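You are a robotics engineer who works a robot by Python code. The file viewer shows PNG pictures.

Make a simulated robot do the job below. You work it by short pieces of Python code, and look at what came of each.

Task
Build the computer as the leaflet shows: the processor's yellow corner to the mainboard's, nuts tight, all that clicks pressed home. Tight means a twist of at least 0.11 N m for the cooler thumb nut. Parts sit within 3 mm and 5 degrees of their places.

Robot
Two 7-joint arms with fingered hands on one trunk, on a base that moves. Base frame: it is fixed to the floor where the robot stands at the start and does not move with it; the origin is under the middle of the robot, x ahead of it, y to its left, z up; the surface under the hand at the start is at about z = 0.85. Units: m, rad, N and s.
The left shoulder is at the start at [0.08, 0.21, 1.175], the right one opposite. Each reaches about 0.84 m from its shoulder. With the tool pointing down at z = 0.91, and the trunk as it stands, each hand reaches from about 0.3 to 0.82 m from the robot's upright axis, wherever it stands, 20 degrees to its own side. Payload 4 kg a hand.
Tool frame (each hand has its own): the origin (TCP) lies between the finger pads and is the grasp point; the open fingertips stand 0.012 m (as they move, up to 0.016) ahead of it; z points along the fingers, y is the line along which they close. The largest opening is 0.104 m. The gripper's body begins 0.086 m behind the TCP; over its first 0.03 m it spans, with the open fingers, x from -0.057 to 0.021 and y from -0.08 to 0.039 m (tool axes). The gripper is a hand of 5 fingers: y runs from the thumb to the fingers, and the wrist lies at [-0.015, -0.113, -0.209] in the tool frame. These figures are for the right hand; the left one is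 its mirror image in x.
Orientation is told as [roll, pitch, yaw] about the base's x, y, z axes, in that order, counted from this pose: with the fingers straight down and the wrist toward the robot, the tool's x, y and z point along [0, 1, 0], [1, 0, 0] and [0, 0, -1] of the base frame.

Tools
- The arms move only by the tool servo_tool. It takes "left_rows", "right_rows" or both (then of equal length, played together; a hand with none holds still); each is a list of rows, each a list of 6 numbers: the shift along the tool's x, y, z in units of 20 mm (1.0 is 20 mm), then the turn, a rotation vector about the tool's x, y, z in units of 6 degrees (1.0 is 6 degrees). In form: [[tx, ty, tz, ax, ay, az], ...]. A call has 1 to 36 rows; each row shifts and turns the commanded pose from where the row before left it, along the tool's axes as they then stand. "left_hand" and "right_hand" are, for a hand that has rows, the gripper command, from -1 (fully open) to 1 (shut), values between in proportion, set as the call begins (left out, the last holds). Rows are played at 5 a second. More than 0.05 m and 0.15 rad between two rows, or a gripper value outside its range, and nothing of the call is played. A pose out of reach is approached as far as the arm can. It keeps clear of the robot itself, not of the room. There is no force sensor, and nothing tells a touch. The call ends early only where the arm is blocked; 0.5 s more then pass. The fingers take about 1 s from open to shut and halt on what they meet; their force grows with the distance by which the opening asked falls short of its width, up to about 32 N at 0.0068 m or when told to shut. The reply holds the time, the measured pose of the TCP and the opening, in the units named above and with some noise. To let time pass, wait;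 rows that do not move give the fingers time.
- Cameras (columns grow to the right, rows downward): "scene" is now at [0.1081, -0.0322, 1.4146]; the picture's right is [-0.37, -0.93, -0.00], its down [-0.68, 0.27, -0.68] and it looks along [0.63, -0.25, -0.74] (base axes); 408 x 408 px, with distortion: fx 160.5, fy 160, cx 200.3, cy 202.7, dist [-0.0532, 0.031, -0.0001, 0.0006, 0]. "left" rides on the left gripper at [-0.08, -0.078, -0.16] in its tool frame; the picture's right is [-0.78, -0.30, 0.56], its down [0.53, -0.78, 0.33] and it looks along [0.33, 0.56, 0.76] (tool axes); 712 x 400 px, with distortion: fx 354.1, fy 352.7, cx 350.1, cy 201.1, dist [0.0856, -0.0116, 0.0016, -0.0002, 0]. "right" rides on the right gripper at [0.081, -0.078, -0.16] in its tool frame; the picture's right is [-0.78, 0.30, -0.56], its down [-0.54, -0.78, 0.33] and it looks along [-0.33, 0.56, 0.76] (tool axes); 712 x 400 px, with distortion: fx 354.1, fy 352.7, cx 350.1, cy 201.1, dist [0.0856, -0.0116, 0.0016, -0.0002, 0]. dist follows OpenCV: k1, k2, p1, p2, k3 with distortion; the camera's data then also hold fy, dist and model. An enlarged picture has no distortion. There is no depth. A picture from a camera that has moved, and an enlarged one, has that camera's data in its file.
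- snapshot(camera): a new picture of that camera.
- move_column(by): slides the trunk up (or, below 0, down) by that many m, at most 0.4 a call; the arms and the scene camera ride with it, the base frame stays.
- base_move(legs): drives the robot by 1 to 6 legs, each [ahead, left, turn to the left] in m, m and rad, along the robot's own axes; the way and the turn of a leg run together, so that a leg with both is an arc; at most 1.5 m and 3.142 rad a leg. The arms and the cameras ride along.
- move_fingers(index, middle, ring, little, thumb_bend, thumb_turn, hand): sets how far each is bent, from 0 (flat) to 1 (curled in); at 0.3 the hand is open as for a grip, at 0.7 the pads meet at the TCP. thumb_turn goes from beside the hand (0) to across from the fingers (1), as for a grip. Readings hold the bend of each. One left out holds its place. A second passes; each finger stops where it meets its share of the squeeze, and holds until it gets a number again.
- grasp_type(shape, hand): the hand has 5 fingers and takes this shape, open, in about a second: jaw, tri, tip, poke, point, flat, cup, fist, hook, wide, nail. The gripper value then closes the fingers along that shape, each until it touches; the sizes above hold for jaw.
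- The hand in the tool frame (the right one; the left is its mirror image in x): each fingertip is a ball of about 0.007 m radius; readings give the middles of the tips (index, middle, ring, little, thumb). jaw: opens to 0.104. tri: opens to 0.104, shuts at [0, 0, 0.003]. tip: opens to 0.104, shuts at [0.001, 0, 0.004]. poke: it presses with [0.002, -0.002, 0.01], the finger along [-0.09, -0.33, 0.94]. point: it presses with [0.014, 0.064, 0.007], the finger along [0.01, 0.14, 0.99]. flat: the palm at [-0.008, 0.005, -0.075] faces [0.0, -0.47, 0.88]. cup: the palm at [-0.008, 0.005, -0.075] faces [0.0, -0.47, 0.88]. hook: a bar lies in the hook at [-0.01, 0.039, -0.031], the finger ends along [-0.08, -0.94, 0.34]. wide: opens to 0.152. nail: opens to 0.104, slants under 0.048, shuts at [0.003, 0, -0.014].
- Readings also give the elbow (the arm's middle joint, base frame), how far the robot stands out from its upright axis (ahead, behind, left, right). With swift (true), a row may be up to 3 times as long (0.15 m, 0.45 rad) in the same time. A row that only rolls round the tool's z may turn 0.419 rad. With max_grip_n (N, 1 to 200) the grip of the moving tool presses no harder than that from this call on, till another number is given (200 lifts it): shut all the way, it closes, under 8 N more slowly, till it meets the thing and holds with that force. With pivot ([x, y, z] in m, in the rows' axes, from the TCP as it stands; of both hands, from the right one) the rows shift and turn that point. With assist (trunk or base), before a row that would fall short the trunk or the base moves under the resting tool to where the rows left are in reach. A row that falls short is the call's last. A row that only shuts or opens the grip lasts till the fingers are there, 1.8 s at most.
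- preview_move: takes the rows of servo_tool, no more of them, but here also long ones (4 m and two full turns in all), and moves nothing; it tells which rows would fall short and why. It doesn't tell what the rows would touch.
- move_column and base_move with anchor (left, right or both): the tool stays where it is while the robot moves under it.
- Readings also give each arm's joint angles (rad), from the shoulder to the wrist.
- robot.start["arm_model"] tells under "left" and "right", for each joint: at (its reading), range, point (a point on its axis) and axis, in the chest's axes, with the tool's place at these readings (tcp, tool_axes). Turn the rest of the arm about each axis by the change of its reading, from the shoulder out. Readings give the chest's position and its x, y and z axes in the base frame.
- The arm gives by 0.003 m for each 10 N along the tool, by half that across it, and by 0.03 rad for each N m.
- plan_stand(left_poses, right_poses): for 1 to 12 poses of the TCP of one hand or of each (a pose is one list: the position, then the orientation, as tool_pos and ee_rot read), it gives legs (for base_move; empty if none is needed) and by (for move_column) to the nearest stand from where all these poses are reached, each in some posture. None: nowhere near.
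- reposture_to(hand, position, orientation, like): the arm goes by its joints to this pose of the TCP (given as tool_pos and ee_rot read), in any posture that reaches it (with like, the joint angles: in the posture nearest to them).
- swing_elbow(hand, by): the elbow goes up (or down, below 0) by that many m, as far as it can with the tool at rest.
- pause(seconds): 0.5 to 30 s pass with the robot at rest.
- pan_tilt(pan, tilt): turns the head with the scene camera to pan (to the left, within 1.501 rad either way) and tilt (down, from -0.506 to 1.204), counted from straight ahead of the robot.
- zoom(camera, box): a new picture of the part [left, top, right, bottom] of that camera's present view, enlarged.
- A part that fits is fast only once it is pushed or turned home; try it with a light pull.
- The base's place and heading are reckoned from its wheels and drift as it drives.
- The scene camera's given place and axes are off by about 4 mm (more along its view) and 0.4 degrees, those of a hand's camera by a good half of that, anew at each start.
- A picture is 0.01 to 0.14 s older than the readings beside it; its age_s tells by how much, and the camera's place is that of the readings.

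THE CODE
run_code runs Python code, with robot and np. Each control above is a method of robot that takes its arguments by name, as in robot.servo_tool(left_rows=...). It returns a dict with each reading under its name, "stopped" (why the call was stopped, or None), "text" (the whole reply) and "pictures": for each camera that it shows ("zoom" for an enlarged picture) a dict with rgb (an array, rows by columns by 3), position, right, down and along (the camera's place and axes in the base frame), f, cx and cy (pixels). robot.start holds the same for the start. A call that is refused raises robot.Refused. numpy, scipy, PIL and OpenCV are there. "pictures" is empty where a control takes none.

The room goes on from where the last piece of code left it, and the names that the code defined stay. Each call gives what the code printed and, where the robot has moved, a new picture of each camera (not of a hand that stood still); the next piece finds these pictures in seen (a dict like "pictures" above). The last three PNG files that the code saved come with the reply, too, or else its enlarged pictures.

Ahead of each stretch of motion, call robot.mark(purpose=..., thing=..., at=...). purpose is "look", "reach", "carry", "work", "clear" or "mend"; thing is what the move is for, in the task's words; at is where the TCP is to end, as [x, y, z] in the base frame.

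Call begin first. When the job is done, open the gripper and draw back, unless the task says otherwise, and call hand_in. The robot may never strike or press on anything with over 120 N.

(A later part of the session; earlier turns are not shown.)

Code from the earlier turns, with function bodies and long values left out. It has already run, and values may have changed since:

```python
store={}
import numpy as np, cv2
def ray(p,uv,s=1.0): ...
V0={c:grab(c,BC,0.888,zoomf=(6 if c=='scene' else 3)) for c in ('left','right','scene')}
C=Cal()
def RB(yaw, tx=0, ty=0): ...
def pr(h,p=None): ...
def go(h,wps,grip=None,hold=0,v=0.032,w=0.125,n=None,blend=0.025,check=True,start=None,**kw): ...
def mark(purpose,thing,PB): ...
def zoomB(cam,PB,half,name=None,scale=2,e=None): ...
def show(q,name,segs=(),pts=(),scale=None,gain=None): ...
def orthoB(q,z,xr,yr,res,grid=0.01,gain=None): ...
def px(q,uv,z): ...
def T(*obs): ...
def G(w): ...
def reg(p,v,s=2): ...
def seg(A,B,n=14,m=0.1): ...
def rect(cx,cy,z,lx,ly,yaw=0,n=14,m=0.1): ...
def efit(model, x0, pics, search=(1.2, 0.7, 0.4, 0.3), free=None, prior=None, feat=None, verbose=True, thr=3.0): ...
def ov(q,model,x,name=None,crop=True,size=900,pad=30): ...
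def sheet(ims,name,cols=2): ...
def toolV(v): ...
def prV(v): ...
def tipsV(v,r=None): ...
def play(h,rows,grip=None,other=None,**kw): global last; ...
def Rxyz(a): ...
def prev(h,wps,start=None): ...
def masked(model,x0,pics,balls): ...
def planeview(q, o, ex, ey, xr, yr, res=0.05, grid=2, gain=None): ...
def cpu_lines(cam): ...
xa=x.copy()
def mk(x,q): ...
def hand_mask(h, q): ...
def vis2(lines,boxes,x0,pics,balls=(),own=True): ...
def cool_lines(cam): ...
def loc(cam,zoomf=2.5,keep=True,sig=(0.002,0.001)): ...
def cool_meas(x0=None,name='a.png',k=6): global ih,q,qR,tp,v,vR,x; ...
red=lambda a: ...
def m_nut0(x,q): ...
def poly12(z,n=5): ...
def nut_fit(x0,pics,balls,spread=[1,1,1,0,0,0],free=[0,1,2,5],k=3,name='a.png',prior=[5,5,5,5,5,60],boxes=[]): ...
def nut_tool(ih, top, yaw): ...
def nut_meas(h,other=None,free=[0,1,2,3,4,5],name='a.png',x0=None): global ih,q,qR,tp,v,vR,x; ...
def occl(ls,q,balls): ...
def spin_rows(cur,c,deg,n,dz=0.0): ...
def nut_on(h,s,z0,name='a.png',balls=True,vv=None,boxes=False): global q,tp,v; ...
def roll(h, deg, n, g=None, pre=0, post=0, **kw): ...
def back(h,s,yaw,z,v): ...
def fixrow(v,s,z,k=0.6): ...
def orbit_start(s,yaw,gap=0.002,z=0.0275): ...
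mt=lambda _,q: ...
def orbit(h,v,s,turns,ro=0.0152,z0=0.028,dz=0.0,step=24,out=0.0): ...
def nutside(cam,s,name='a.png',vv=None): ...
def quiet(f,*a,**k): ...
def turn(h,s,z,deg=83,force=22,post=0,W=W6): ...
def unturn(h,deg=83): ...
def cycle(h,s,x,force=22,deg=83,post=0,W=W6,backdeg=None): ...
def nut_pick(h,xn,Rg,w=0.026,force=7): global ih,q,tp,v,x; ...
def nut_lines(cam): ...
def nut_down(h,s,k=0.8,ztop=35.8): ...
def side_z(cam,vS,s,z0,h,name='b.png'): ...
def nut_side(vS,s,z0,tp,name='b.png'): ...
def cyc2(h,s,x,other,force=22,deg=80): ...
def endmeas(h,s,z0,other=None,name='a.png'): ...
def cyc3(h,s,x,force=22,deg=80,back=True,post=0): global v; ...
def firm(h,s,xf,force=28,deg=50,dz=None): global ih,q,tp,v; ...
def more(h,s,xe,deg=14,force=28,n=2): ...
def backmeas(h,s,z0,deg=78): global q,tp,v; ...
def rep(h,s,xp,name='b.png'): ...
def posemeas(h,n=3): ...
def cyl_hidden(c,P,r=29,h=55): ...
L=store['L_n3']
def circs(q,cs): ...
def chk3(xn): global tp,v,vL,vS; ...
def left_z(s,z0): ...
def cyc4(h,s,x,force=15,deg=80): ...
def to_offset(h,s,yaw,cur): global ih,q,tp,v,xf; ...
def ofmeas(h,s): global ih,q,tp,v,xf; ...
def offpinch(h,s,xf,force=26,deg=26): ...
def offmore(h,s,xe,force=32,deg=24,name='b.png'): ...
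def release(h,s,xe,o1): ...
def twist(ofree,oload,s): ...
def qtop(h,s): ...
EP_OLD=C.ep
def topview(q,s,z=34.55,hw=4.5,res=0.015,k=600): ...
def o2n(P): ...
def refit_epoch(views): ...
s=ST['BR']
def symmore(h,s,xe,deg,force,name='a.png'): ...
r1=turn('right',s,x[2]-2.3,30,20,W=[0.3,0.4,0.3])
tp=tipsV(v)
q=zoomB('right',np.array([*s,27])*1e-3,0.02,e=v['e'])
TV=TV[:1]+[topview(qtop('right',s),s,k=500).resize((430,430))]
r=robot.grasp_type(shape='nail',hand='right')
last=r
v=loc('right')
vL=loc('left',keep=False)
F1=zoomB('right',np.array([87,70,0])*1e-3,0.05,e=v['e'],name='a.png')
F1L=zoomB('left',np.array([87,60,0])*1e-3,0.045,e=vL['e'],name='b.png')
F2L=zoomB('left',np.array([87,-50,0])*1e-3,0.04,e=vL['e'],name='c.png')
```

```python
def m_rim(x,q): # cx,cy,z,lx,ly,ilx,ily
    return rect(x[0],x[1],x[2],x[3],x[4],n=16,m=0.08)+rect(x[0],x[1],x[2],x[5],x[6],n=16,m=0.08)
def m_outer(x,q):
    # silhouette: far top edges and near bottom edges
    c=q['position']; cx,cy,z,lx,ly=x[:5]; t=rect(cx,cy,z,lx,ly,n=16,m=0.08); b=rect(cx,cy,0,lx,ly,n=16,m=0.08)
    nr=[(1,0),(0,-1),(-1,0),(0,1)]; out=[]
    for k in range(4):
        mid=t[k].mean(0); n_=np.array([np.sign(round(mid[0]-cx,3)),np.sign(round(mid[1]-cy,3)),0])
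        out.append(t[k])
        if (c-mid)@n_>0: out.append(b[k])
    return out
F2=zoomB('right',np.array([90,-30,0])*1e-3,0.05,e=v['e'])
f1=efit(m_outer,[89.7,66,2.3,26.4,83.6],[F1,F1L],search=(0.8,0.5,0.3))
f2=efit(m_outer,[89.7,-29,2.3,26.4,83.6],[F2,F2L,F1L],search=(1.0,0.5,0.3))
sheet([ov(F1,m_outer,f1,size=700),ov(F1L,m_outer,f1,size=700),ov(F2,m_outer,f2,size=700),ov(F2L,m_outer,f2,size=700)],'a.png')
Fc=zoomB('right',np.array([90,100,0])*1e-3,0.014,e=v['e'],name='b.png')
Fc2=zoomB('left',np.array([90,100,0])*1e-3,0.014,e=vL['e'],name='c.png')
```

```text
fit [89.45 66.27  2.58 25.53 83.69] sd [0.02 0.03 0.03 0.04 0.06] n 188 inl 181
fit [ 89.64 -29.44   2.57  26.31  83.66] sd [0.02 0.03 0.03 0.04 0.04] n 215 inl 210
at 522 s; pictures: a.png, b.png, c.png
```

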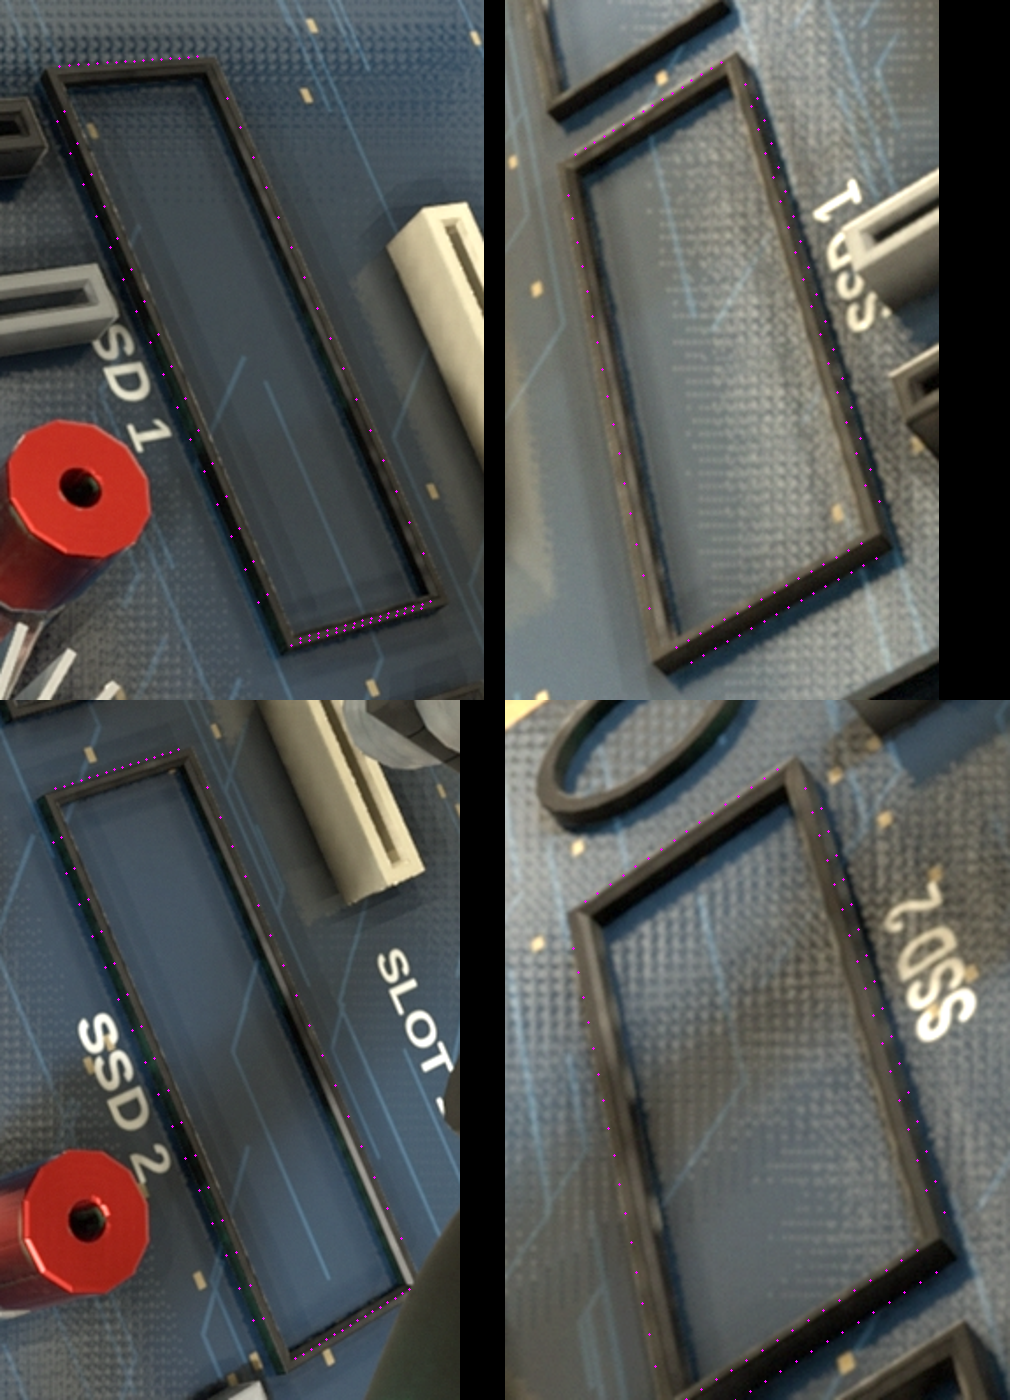

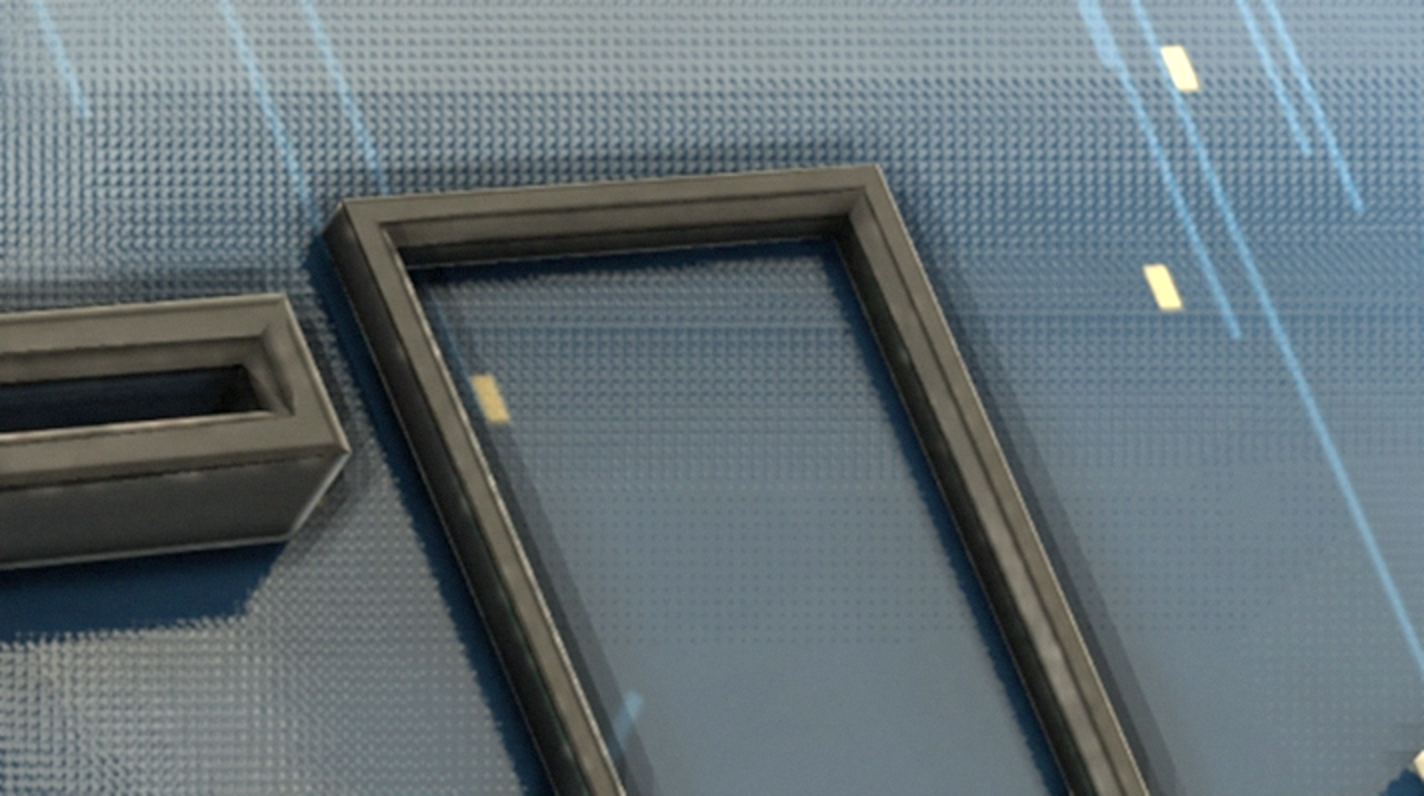

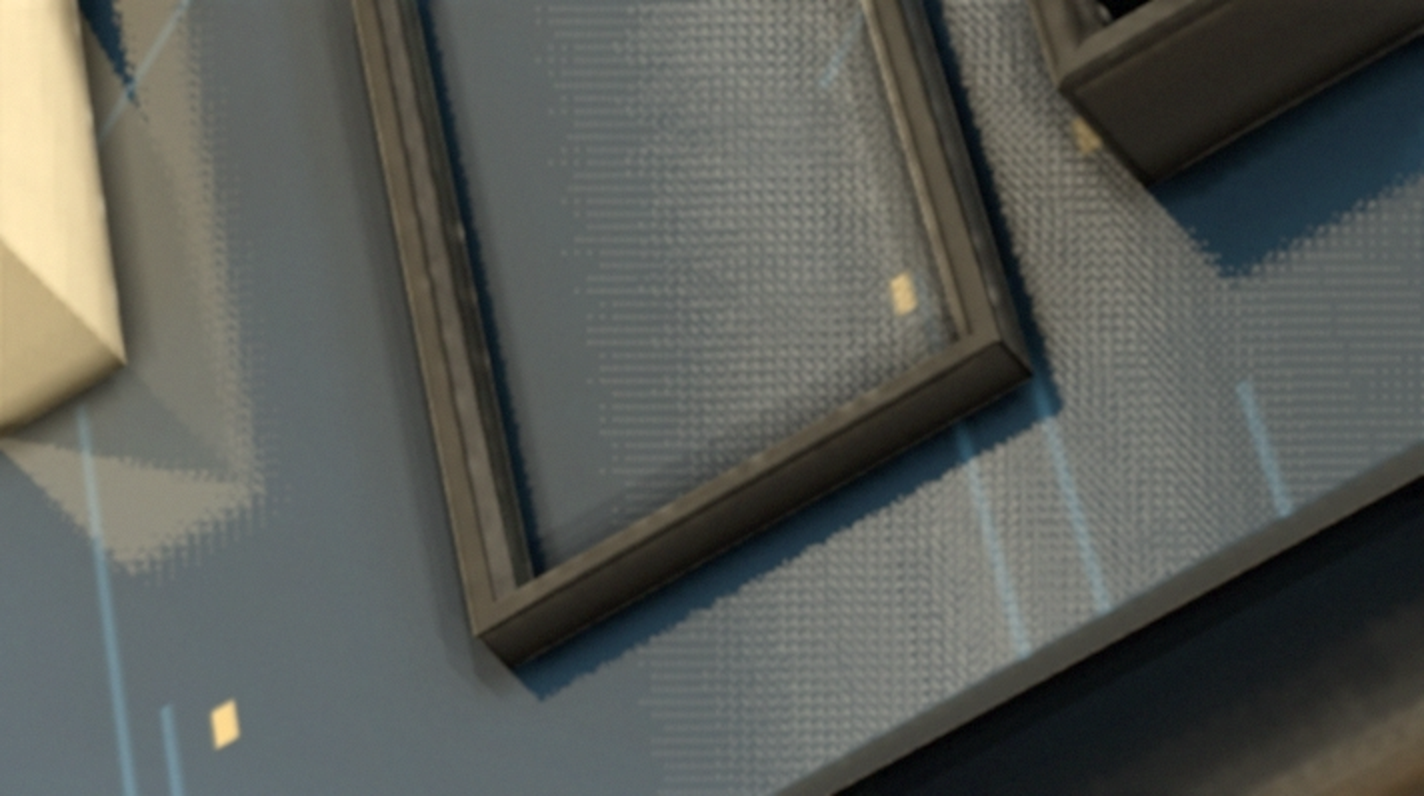

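```python
vS=loc('scene',keep=False)
cA=o2n([190,-160,-15]); cB=o2n([91,-254,-15]); cC=o2n([88.5,-186.7,-13]); print(cA,cB,cC)
sA=zoomB('scene',cA*1e-3,0.05,e=vS['e'],name='a.png')
show(L,'b.png'); lA=zoomB('left',cA*1e-3+[0.02,0,0],0.02,e=vL['e'],name='b.png'); lC=zoomB('left',(cC+[0,-20,0])*1e-3,0.02,e=vL['e'],name='c.png')
```

```text
scene pads 16 rms 0.81 e [ 0.36  0.37  0.22 -0.36 -0.86  0.7 ]
[ 176.6313 -160.274   -15.0019] [  73.1118 -249.2725  -14.9997] [  73.9371 -181.9311  -12.9992]
at 526 s; pictures: a.png, b.png, c.png
```

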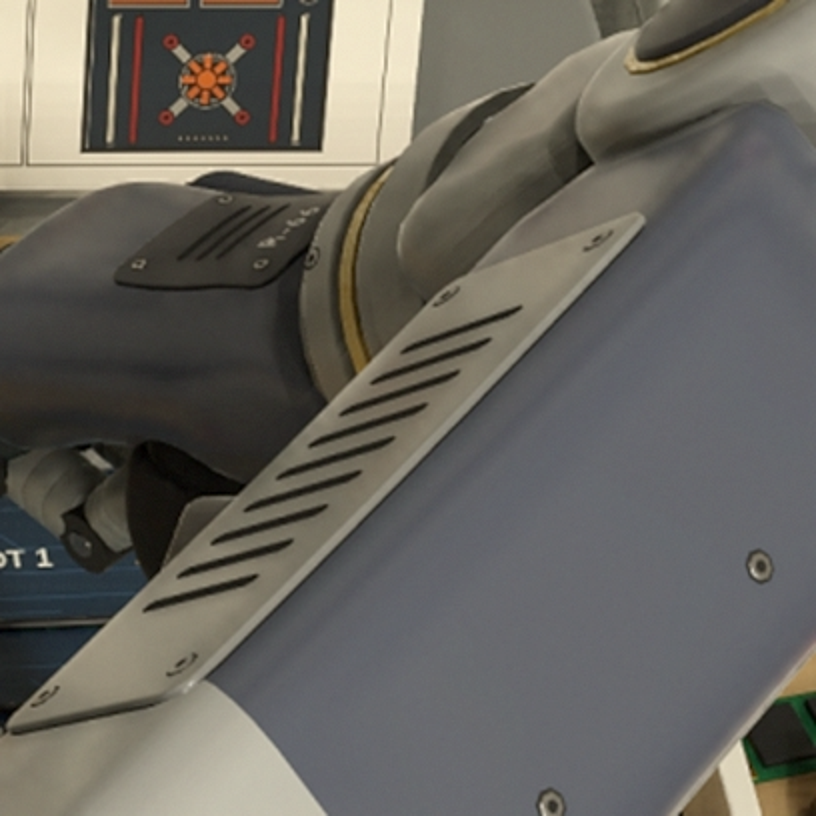

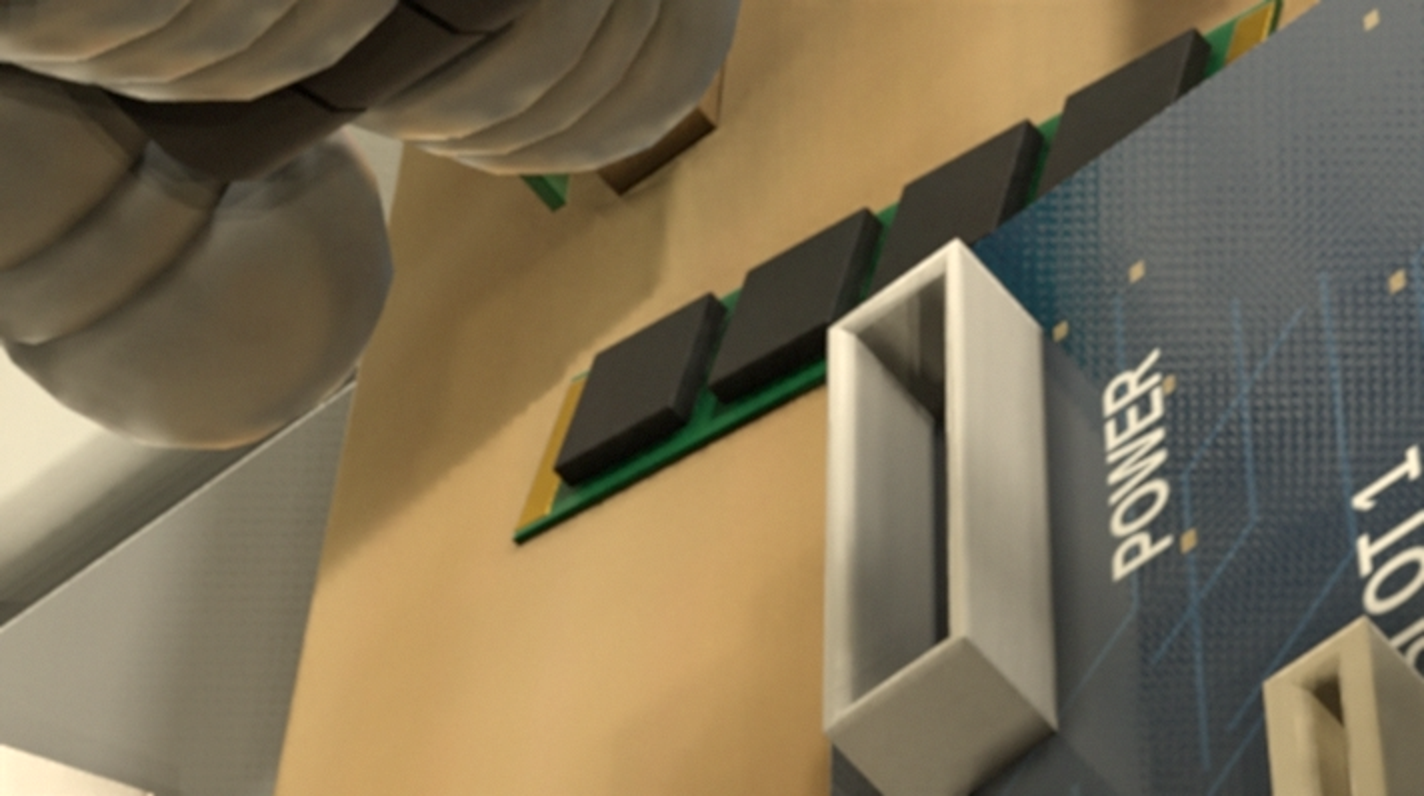

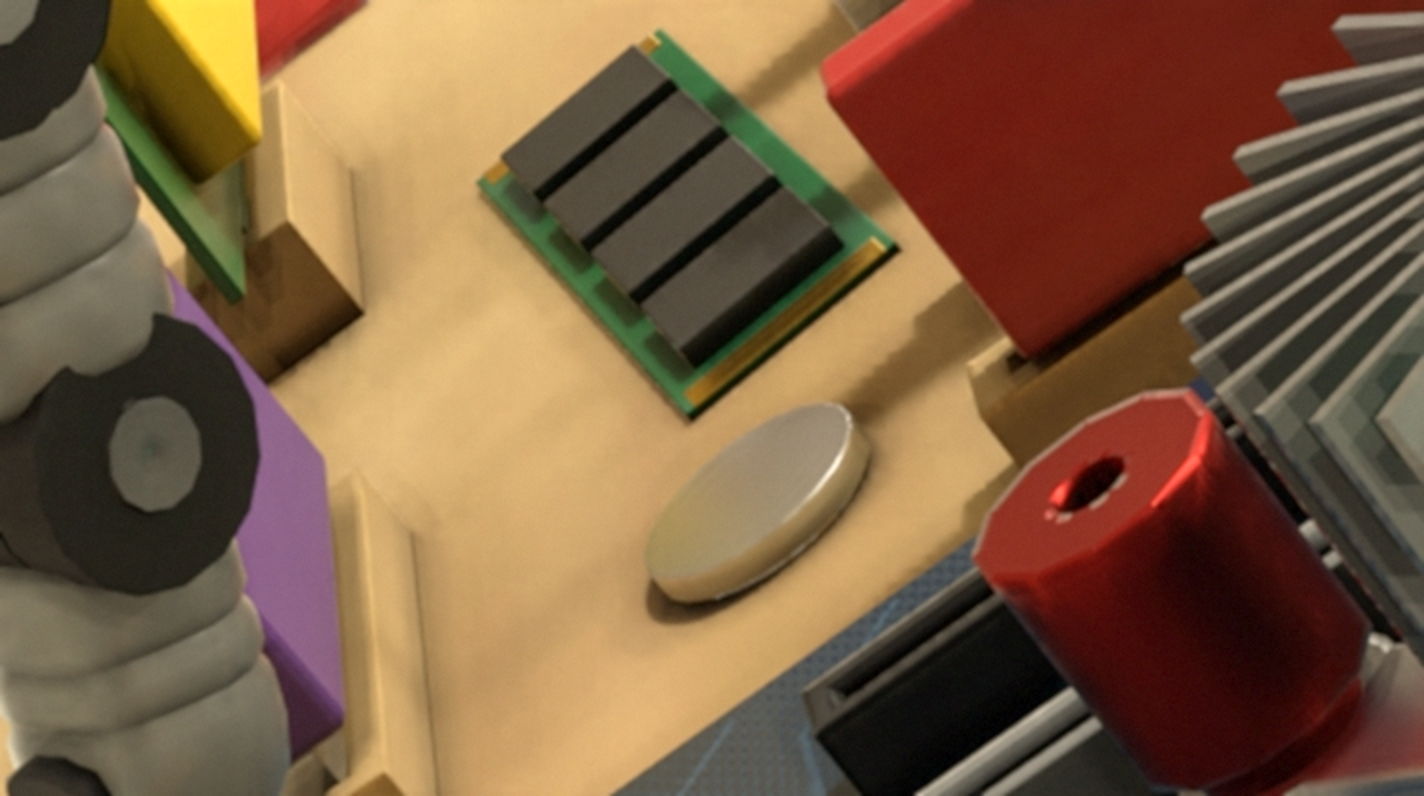

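```python
def boxedges(q,c,half,R,n=10,top=True,bottom=True,vert=False):
    # visible edges of a box (centre c, half sizes, rotation R), in mm
    cam=(q['position']-c)@R; out=[]
    def P(a): return c+R@(np.array(a)*half)
    for ax in (0,1):
        o=1-ax
        for sg in (1,-1):
            facing=cam[o]*sg>half[o]
            for zz in (1,-1):
                zf=cam[2]*zz>half[2]
                if (facing or zf) and (top if zz>0 else bottom):
                    a=[0,0,zz];b=[0,0,zz];a[ax]=-1;b[ax]=1;a[o]=b[o]=sg
                    out.append(seg(P(a),P(b),n,0.1))
    if vert:
        for sx in (1,-1):
            for sy in (1,-1):
                if cam[0]*sx>half[0] or cam[1]*sy>half[1]: out.append(seg(P([sx,sy,-1]),P([sx,sy,1]),max(4,n//2),0.15))
    return out
def m_ssd(x,q,d=None): # x: centre of the underside (mm), tilt, yaw (long axis = local x); then sizes
    L_,W_,tp_,cl,cw,ch,pit=x[6:13] if len(x)>6 else SSD_D
    R=Rxyz(x[3:6]); c=np.array(x[:3])
    out=boxedges(q,c+R@[0,0,tp_/2],np.array([L_/2,W_/2,tp_/2]),R,n=14,top=False) 
    cam=(q['position']-c)@R
    for l in rect(0,0,tp_,L_,W_,n=14):
        mid=l.mean(0); n_=np.array([np.sign(round(mid[0],3)),np.sign(round(mid[1],3)),0])
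        if (cam-mid)@n_<0 and abs(((cam-mid)@n_)/(cam[2]))<0.9: out.append(c+l@R.T)
    for k in (-1.5,-0.5,0.5,1.5):
        out+=[c+l@R.T for l in rect(k*pit,0,tp_+ch,cl,cw,n=5,m=0.2)]
    return out
print(Rxyz([0,0,30]).round(2))
xa=efit(m_ssd,[190.3,-160,-16,0,0,-12.4,79.4,22,0.9,14.5,17,2.2,17.3],[r1,L],search=(2,1.2,0.7,0.4,0.3),free=[0,1,2,5,6,7,8,9,10,11,12],prior=[3,3,1,1,1,3,2,1,0.5,2,2,1,1])
sheet([ov(r1,m_ssd,xa,size=700),ov(L,m_ssd,xa,size=700)],'a.png')
```

```text
[[ 0.87 -0.5   0.  ]
 [ 0.5   0.87  0.  ]
 [ 0.    0.    1.  ]]
Traceback (most recent call last):
  File "code200", line 31, in <module>
    xa=efit(m_ssd,[190.3,-160,-16,0,0,-12.4,79.4,22,0.9,14.5,17,2.2,17.3],[r1,L],search=(2,1.2,0.7,0.4,0.3),free=[0,1,2,5,6,7,8,9,10,11,12],prior=[3,3,1,1,1,3,2,1,0.5,2,2,1,1])
KeyError: 'rgb'
at 526 s; pictures: none, as the robot has not moved
```

```python
R1o=reg(store['r1'],V0['right'],2.5); Lo=store['L_n3']
xa=efit(m_ssd,[190.3,-160,-16,0,0,-12.4,79.4,22,0.9,14.5,17,2.2,17.3],[R1o,Lo],search=(2,1.2,0.7,0.4,0.3),free=[0,1,2,5,6,7,8,9,10,11,12],prior=[3,3,1,1,1,3,2,1,0.5,2,2,1,1])
sheet([ov(R1o,m_ssd,xa,size=700),ov(Lo,m_ssd,xa,size=700)],'a.png')
o=orthoB(R1o,-0.015,(0.03,0.25),(-0.36,-0.11),0.00022,grid=0.02); o.save('b.png')
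```

```text
fit [ 190.34 -159.85  -15.15    0.      0.    -12.63   79.81   22.02    1.01   14.13   16.23    2.4    17.97] sd [0.07 0.05 0.14 0.09 0.33 0.22 0.37 0.11 0.07 0.27 0.04] n 241 inl 235
at 526 s; pictures: a.png, b.png
```

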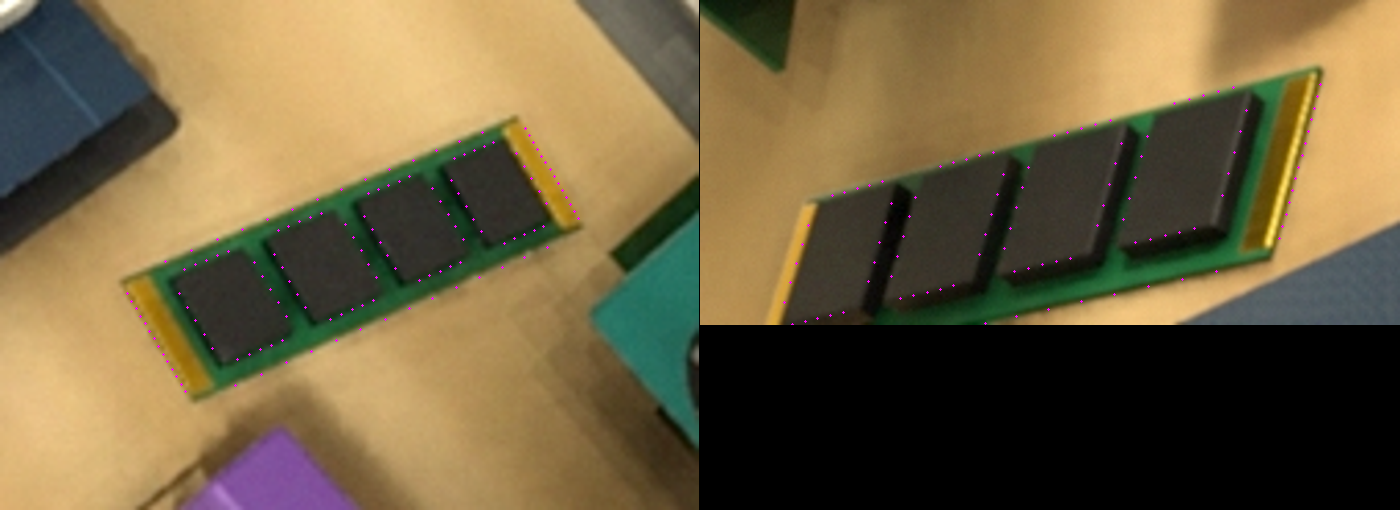

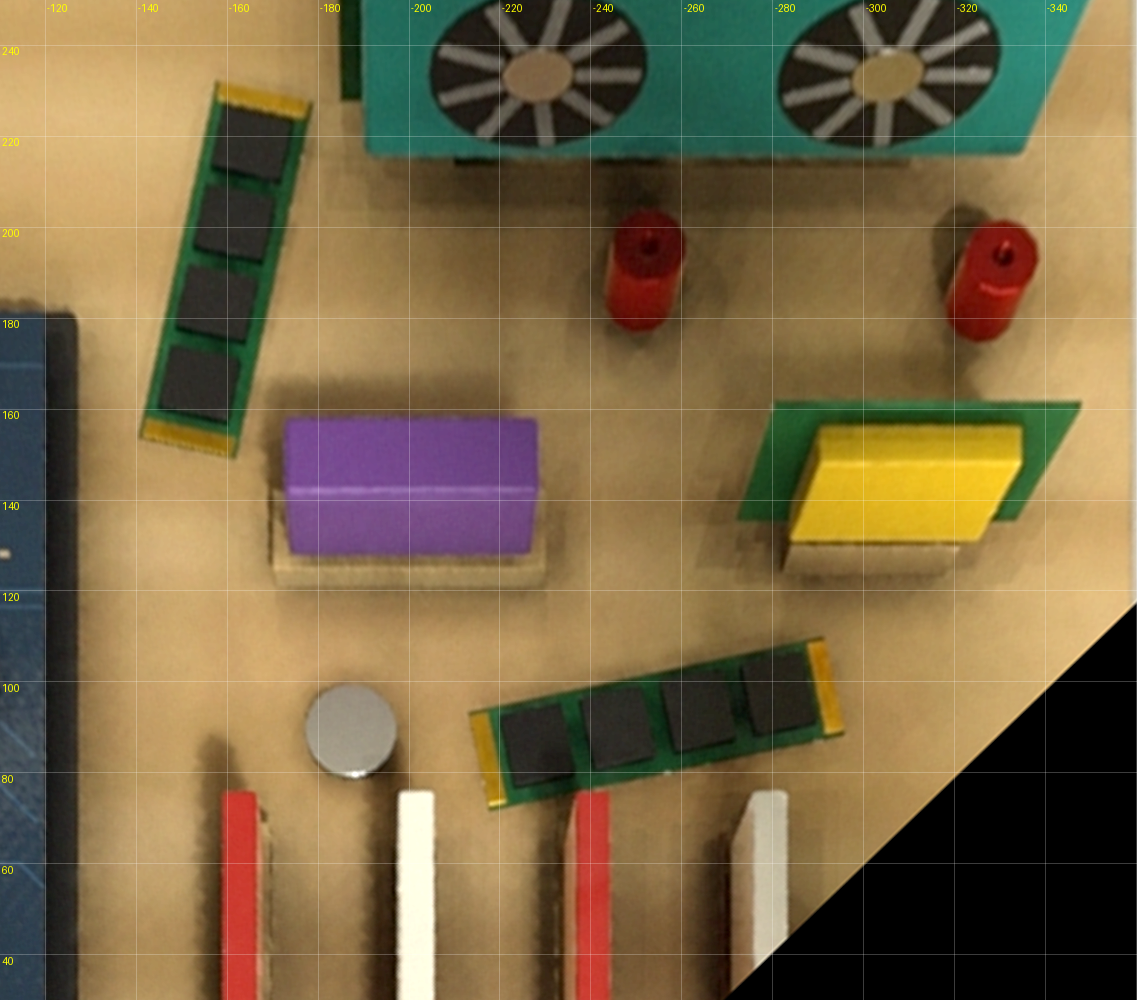

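```python
SSD_D=np.array([80,22,1.0,14,16,2.4,18.0])
print(np.degrees(C.board[C.ep][2]-C.board[EP_OLD][2]))
cA=o2n([190.34,-159.85,-15.5]); print(cA)
for h,Pp,yw in [('right',(*cA[:2],40),74.5),('right',(*cA[:2],-21),74.5),('right',(90,66,0),0),('right',(90,-29,0),0),('right',(90,-96,0),0),('right',(90,-96,0),90),('left',(73,-249,-21),9),('left',(74,-182,-21),0),('left',(90,66,0),0),('left',(90,-96,0),-90)]:
    print(h,Pp,yw,prev(h,[(np.array(Pp)*1e-3,yw)])[:260])
```

```text
2.829463355550805
[ 176.9783 -160.141   -15.5019]
right (np.float64(176.97827159067754), np.float64(-160.14101151680555), 40) 74.5 every row is in reach
right (np.float64(176.97827159067754), np.float64(-160.14101151680555), -21) 74.5 every row is in reach
right (90, 66, 0) 0 every row is in reach
right (90, -29, 0) 0 every row is in reach
right (90, -96, 0) 0 every row is in reach
right (90, -96, 0) 90 every row is in reach
left (73, -249, -21) 9 left hand would fall short: row 1 (row 1: the arm would meet the robot's body; short by 0.245 m and 1.012 rad; no clear posture reaches the last pose from here; it does with the base 0.2 m ahead and 0.0 to the left; with assist the robot looks for a place from
left (74, -182, -21) 0 left hand would fall short: row 1 (row 1: the arm would meet the robot's body; short by 0.183 m and 0.785 rad; the last pose is in reach with the trunk moved by -0.25 m; with assist the robot looks for a place from which the rows are in reach)
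left (90, 66, 0) 0 left hand would fall short: row 1 (row 1: the arm would meet the robot's body; short by 0.032 m and 0.349 rad; another posture of the arm reaches the last pose; with assist the robot looks for a place from which the rows are in reach)
left (90, -96, 0) -90 left hand would fall short: row 1 (row 1: the arm would meet the other arm; short by 0.024 m and 0.052 rad; the last pose is in reach with the trunk moved by -0.05 m; with assist the robot looks for a place from which the rows are in reach)
at 531 s; pictures: scene
```

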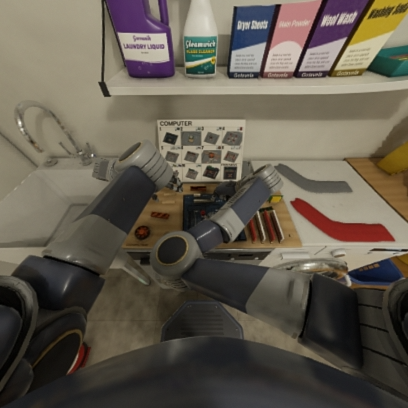

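```python
v=loc('right'); Rg=RB(74.5); Ph=np.array([cA[0],cA[1],30])*1e-3
mark('reach','SSD',[cA[0]*1e-3,cA[1]*1e-3,-0.021])
go('right',[(Ph+[-0.015,0.01,0.04],Rg),(Ph,Rg)],start=toolV(v),grip=G(0.032),blend=0.03,max_grip_n=5)
print(last['right_fingertips'],last['right_bend'])
v=loc('right',keep=False); vL=loc('left',keep=False); vS=loc('scene',keep=False); prV(v); P,R=toolV(v); tp=tipsV(v)
qa=zoomB('scene',P+R@[-0.015,0.0,-0.04],0.07,e=vS['e'],scale=2)
qb=zoomB('left',P+R@[-0.015,0.0,-0.04],0.05,e=vL['e'],scale=2)
qc=zoomB('right',P+R@[0,0.0,-0.01],0.055,e=v['e'],scale=2)
show(qa,'a.png',pts=tp*1e-3); show(qb,'b.png',pts=tp*1e-3); show(qc,'c.png',pts=tp*1e-3)
```

```text
right pads 35 rms 0.93 e [-0.8   1.18  1.07  1.43  0.79  0.89]
t 537.1 stopped None right w 0.0313 q [-0.14, 1.306, 1.368, 0.635, -0.634, -1.648, -1.841] elbowB [-0.093 -0.103  0.265]
right B mm [ 174.11 -156.97   30.06] rpy [-0.01  0.24 74.24]
[[0.0021, 0.0234, -0.0139], [-0.0092, -0.0041, -0.0475], [-0.0255, -0.0073, -0.0559], [-0.0374, -0.0083, -0.0619], [0.0013, -0.0241, -0.015]] [0.7, 0.93, 0.95, 0.96, 0.5, 1.0]
right pads 19 rms 0.83 e [ 0.47 -0.79  1.38  2.06  3.31 -0.11]
left pads 20 rms 0.71 e [ 0.86 -1.32  1.86  0.16  1.18  0.61]
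scene pads 40 rms 0.35 e [ 0.37 -0.27  0.65  0.14 -0.78  1.26]
right by pads: B mm [ 176.58 -159.75   30.1 ] rpy [ 0.08  0.22 74.21]
at 537 s; pictures: scene, right, a.png, b.png, c.png
```

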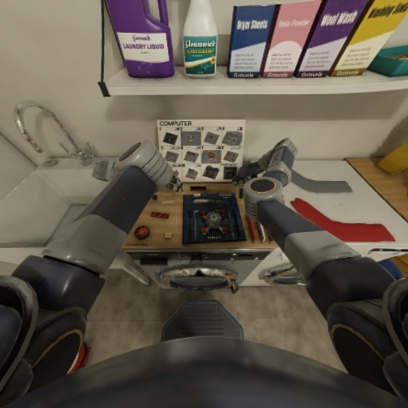

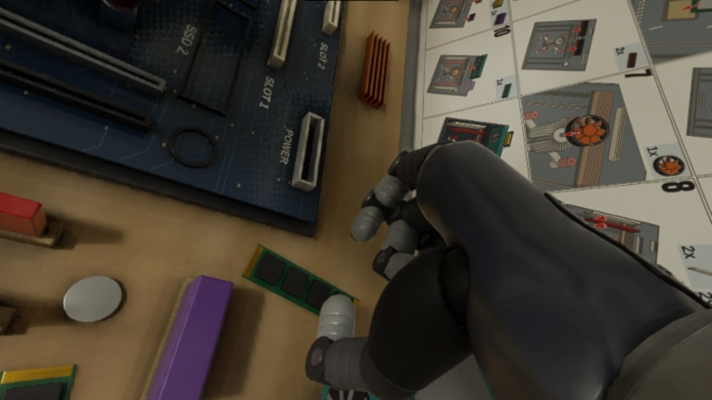

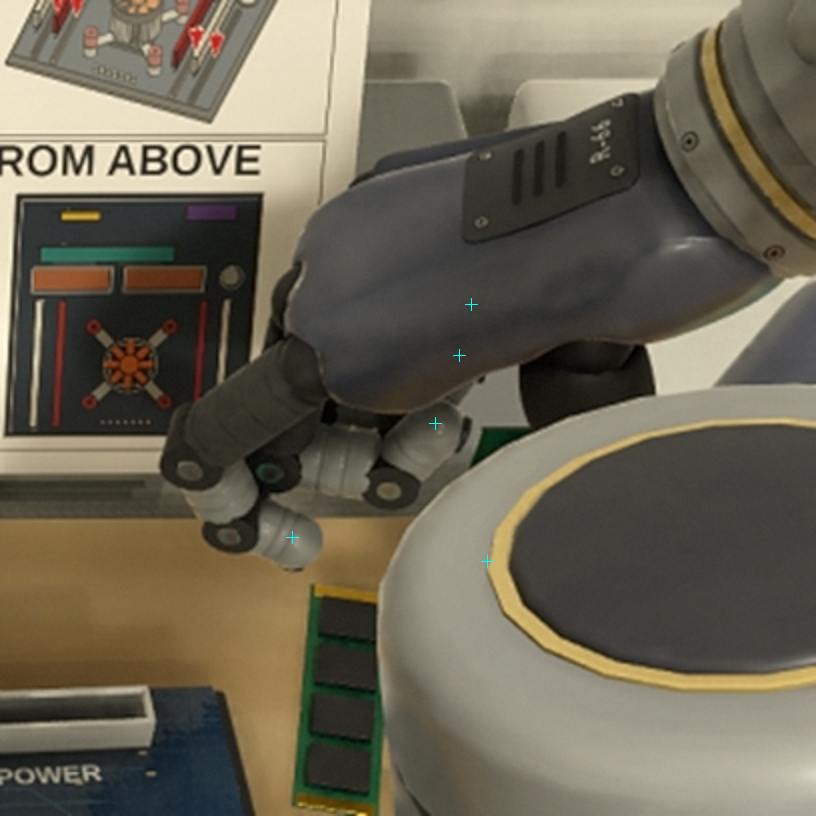

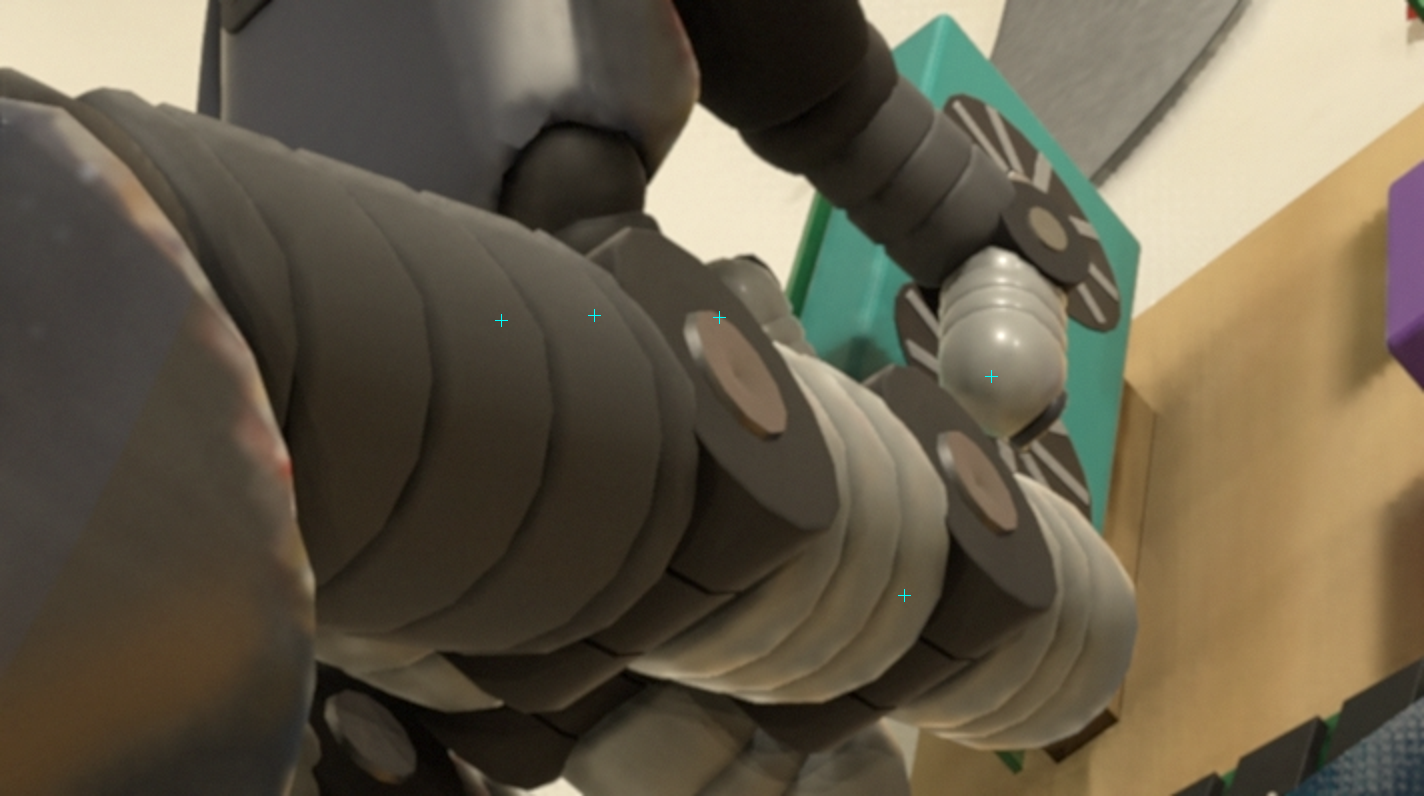

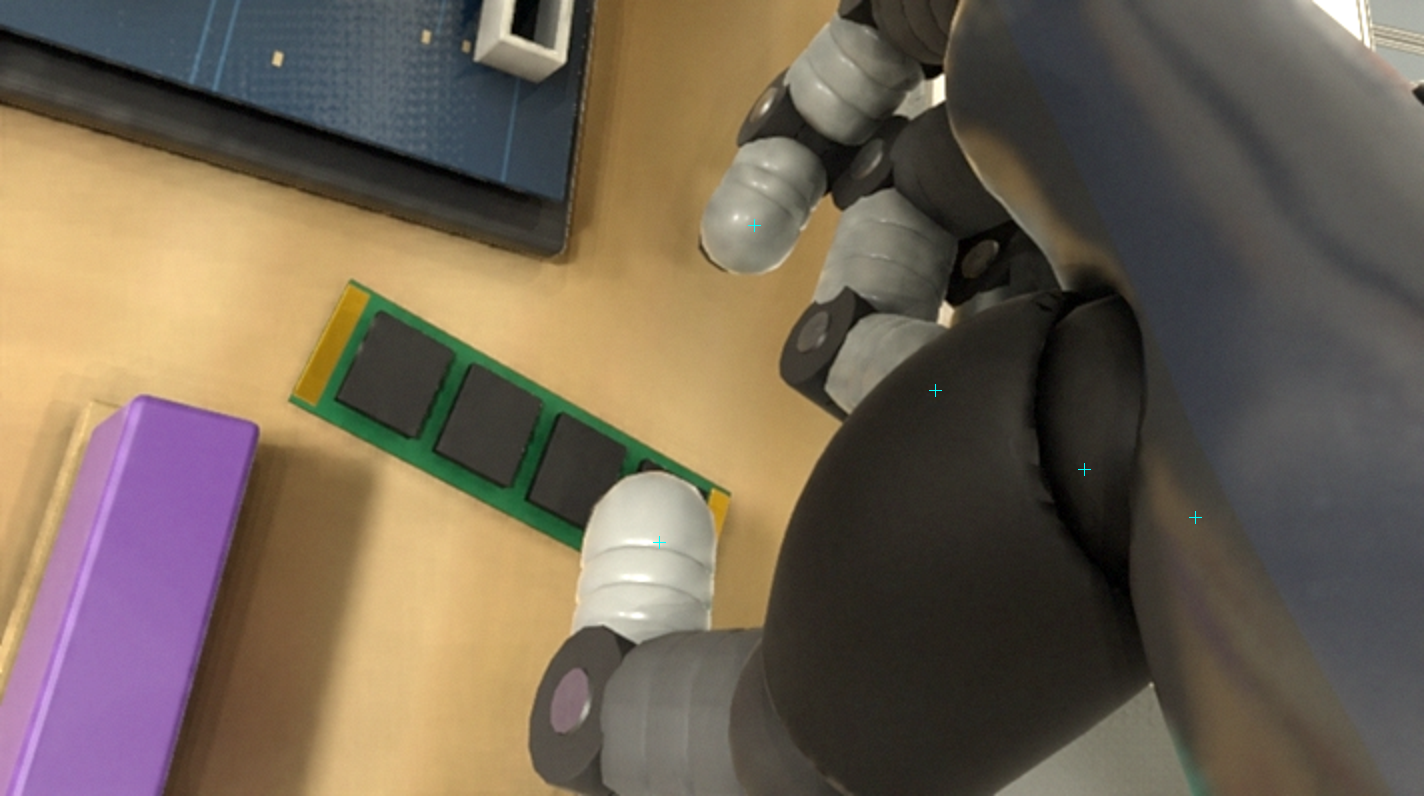

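```python
def TT(nm,*obs):
    X,e=T(*obs); print(nm,np.round((X-P*1e3)@R,1),e)
TT('iDIP pin',(qa,(229,536)),(qc,(764,103))); TT('mPIP pin',(qa,(268,471)),(qc,(868,158))); TT('mDIP pin',(qa,(391,490)),(qc,(815,330))); TT('tIP pin',(qb,(1048,227)),(qc,(569,700)))
TT('tMCP',(qb,(825,95)),(qc,(800,720)))
def onx(q,uv,xt):
    o,d=ray(q,uv,q.get('s',2)); o=(o-P)@R; d=d@R; return ((o+d*(xt*1e-3-o[0])/d[0])*1e3).round(1)
print('iPIP pin',onx(qa,(187,469),13),'ring PIP pin',onx(qc,(980,258),-21.5))
planeview(qa,P*1e3+R@[3,0,0],-R[:,1],-R[:,2],(-65,30),(0,90),0.1,5).save('a.png')
planeview(qc,P*1e3+R@[1,0,0],-R[:,1],-R[:,2],(-65,65),(-10,70),0.1,5).save('b.png')
```

```text
iDIP pin [  9.3  39.3 -18.2] [0.04 0.04]
mPIP pin [ -3.   32.7 -30. ] [0.07 0.07]
mDIP pin [ -0.7   3.1 -32.2] [0.18 0.18]
tIP pin [  9.  -46.2 -20.6] [0.08 0.08]
tMCP [ -0.3 -44.5 -51.7] [1.42 1.42]
iPIP pin [ 13.   52.8 -41.7] ring PIP pin [-21.5  25.5 -35.2]
at 537 s; pictures: a.png, b.png
```

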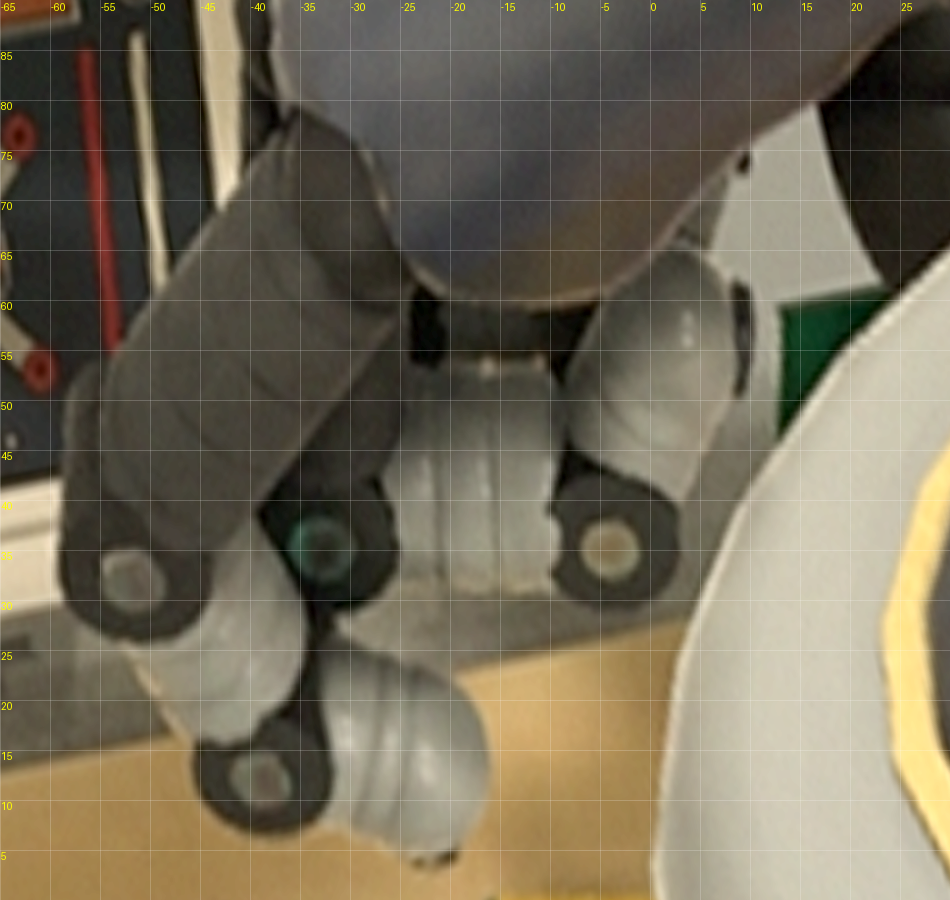

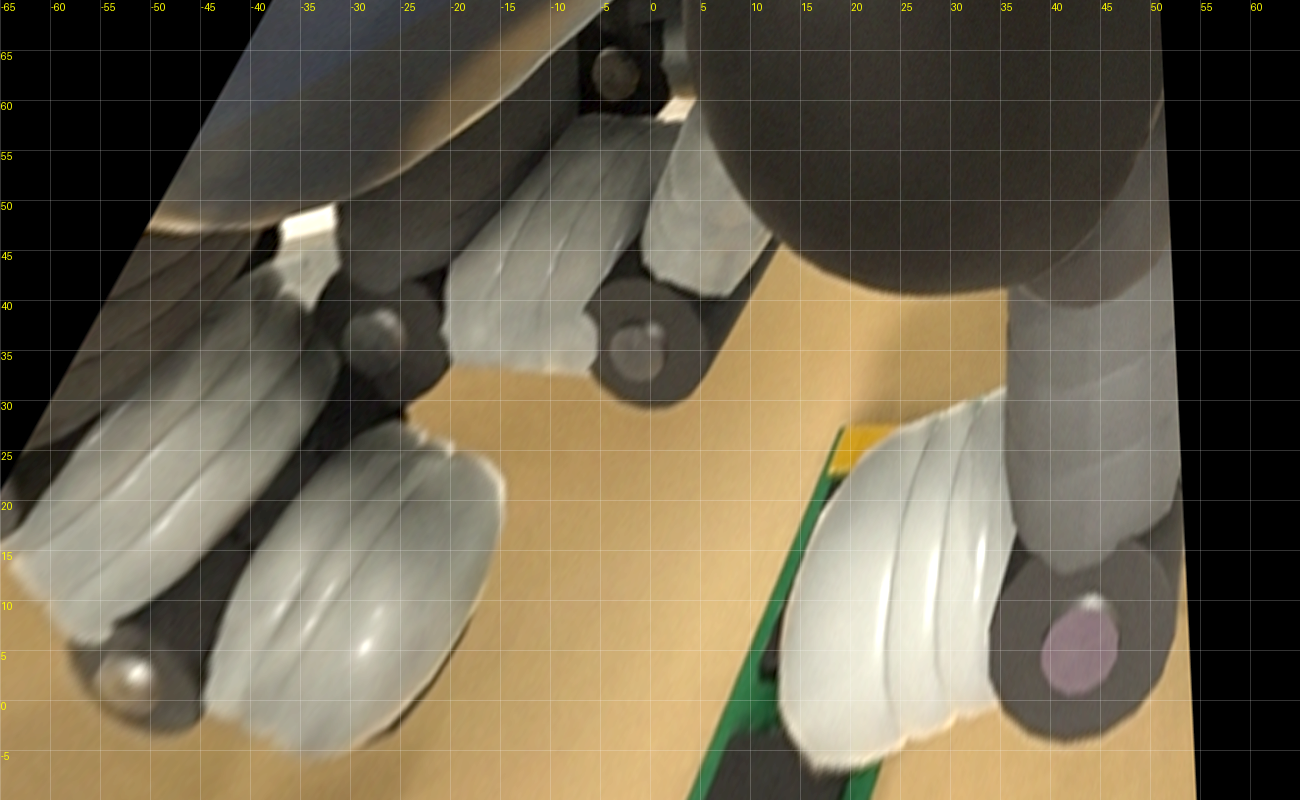

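```python
def ssd_fit(x0,pics,balls=(),free=[0,1,2,5],spread=[1,1,0.3,0,0,1],name='a.png',k=5,boxes=[]):
    x0=np.array(x0,float); mm_=vis2(lambda q:None,boxes,x0,pics,balls) if False else None
    def model(x,q):
        ls=m_ssd(x,q); return ls
    mod=masked(model,x0,pics,balls) if len(balls) else model
    best=None; rng=np.random.default_rng(0)
    for i in range(k):
        xi=x0+rng.normal(size=6)*spread*(i>0)
        xf=efit(mod,xi,pics,search=(1.5,0.9,0.5,0.3,0.2),thr=5,free=free,prior=[5,5,5,10,10,10],verbose=False)
        if best is None or efit.inl>best[0]: best=(efit.inl,xf,efit.sd)
    print('ssd',np.round(best[1],2),'sd',np.round(best[2],2),'inl',best[0])
    if name: sheet([ov(p,mod,best[1],size=800,pad=40) for p in pics],name)
    return best[1]
qr=zoomB('right',cA*1e-3,0.03,e=v['e']); qs=zoomB('scene',cA*1e-3,0.04,e=vS['e'])
xs=ssd_fit([*cA,0,0,-15.46],[qr,qs],[(tp[4],10),(tp[0],8)])
store['R_bat']=zoomB('right',np.array([74,-195,-14])*1e-3,0.035,e=v['e'],name='b.png')
```

```text
Traceback (most recent call last):
  File "code205", line 15, in <module>
    xs=ssd_fit([*cA,0,0,-15.46],[qr,qs],[(tp[4],10),(tp[0],8)])
  File "code205", line 9, in ssd_fit
    xf=efit(mod,xi,pics,search=(1.5,0.9,0.5,0.3,0.2),thr=5,free=free,prior=[5,5,5,10,10,10],verbose=False)
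  File "code39", line 23, in m
    def m(x,q): return [l[o] for l,o in zip(model(x,q),mk[id(q['rgb'])]) if o.sum()>1]
                        ~^^^
IndexError: boolean index did not match indexed array along axis 0; size of axis is 14 but size of corresponding boolean axis is 5
at 537 s; pictures: 3306_zoom.png, 3308_zoom.png
```

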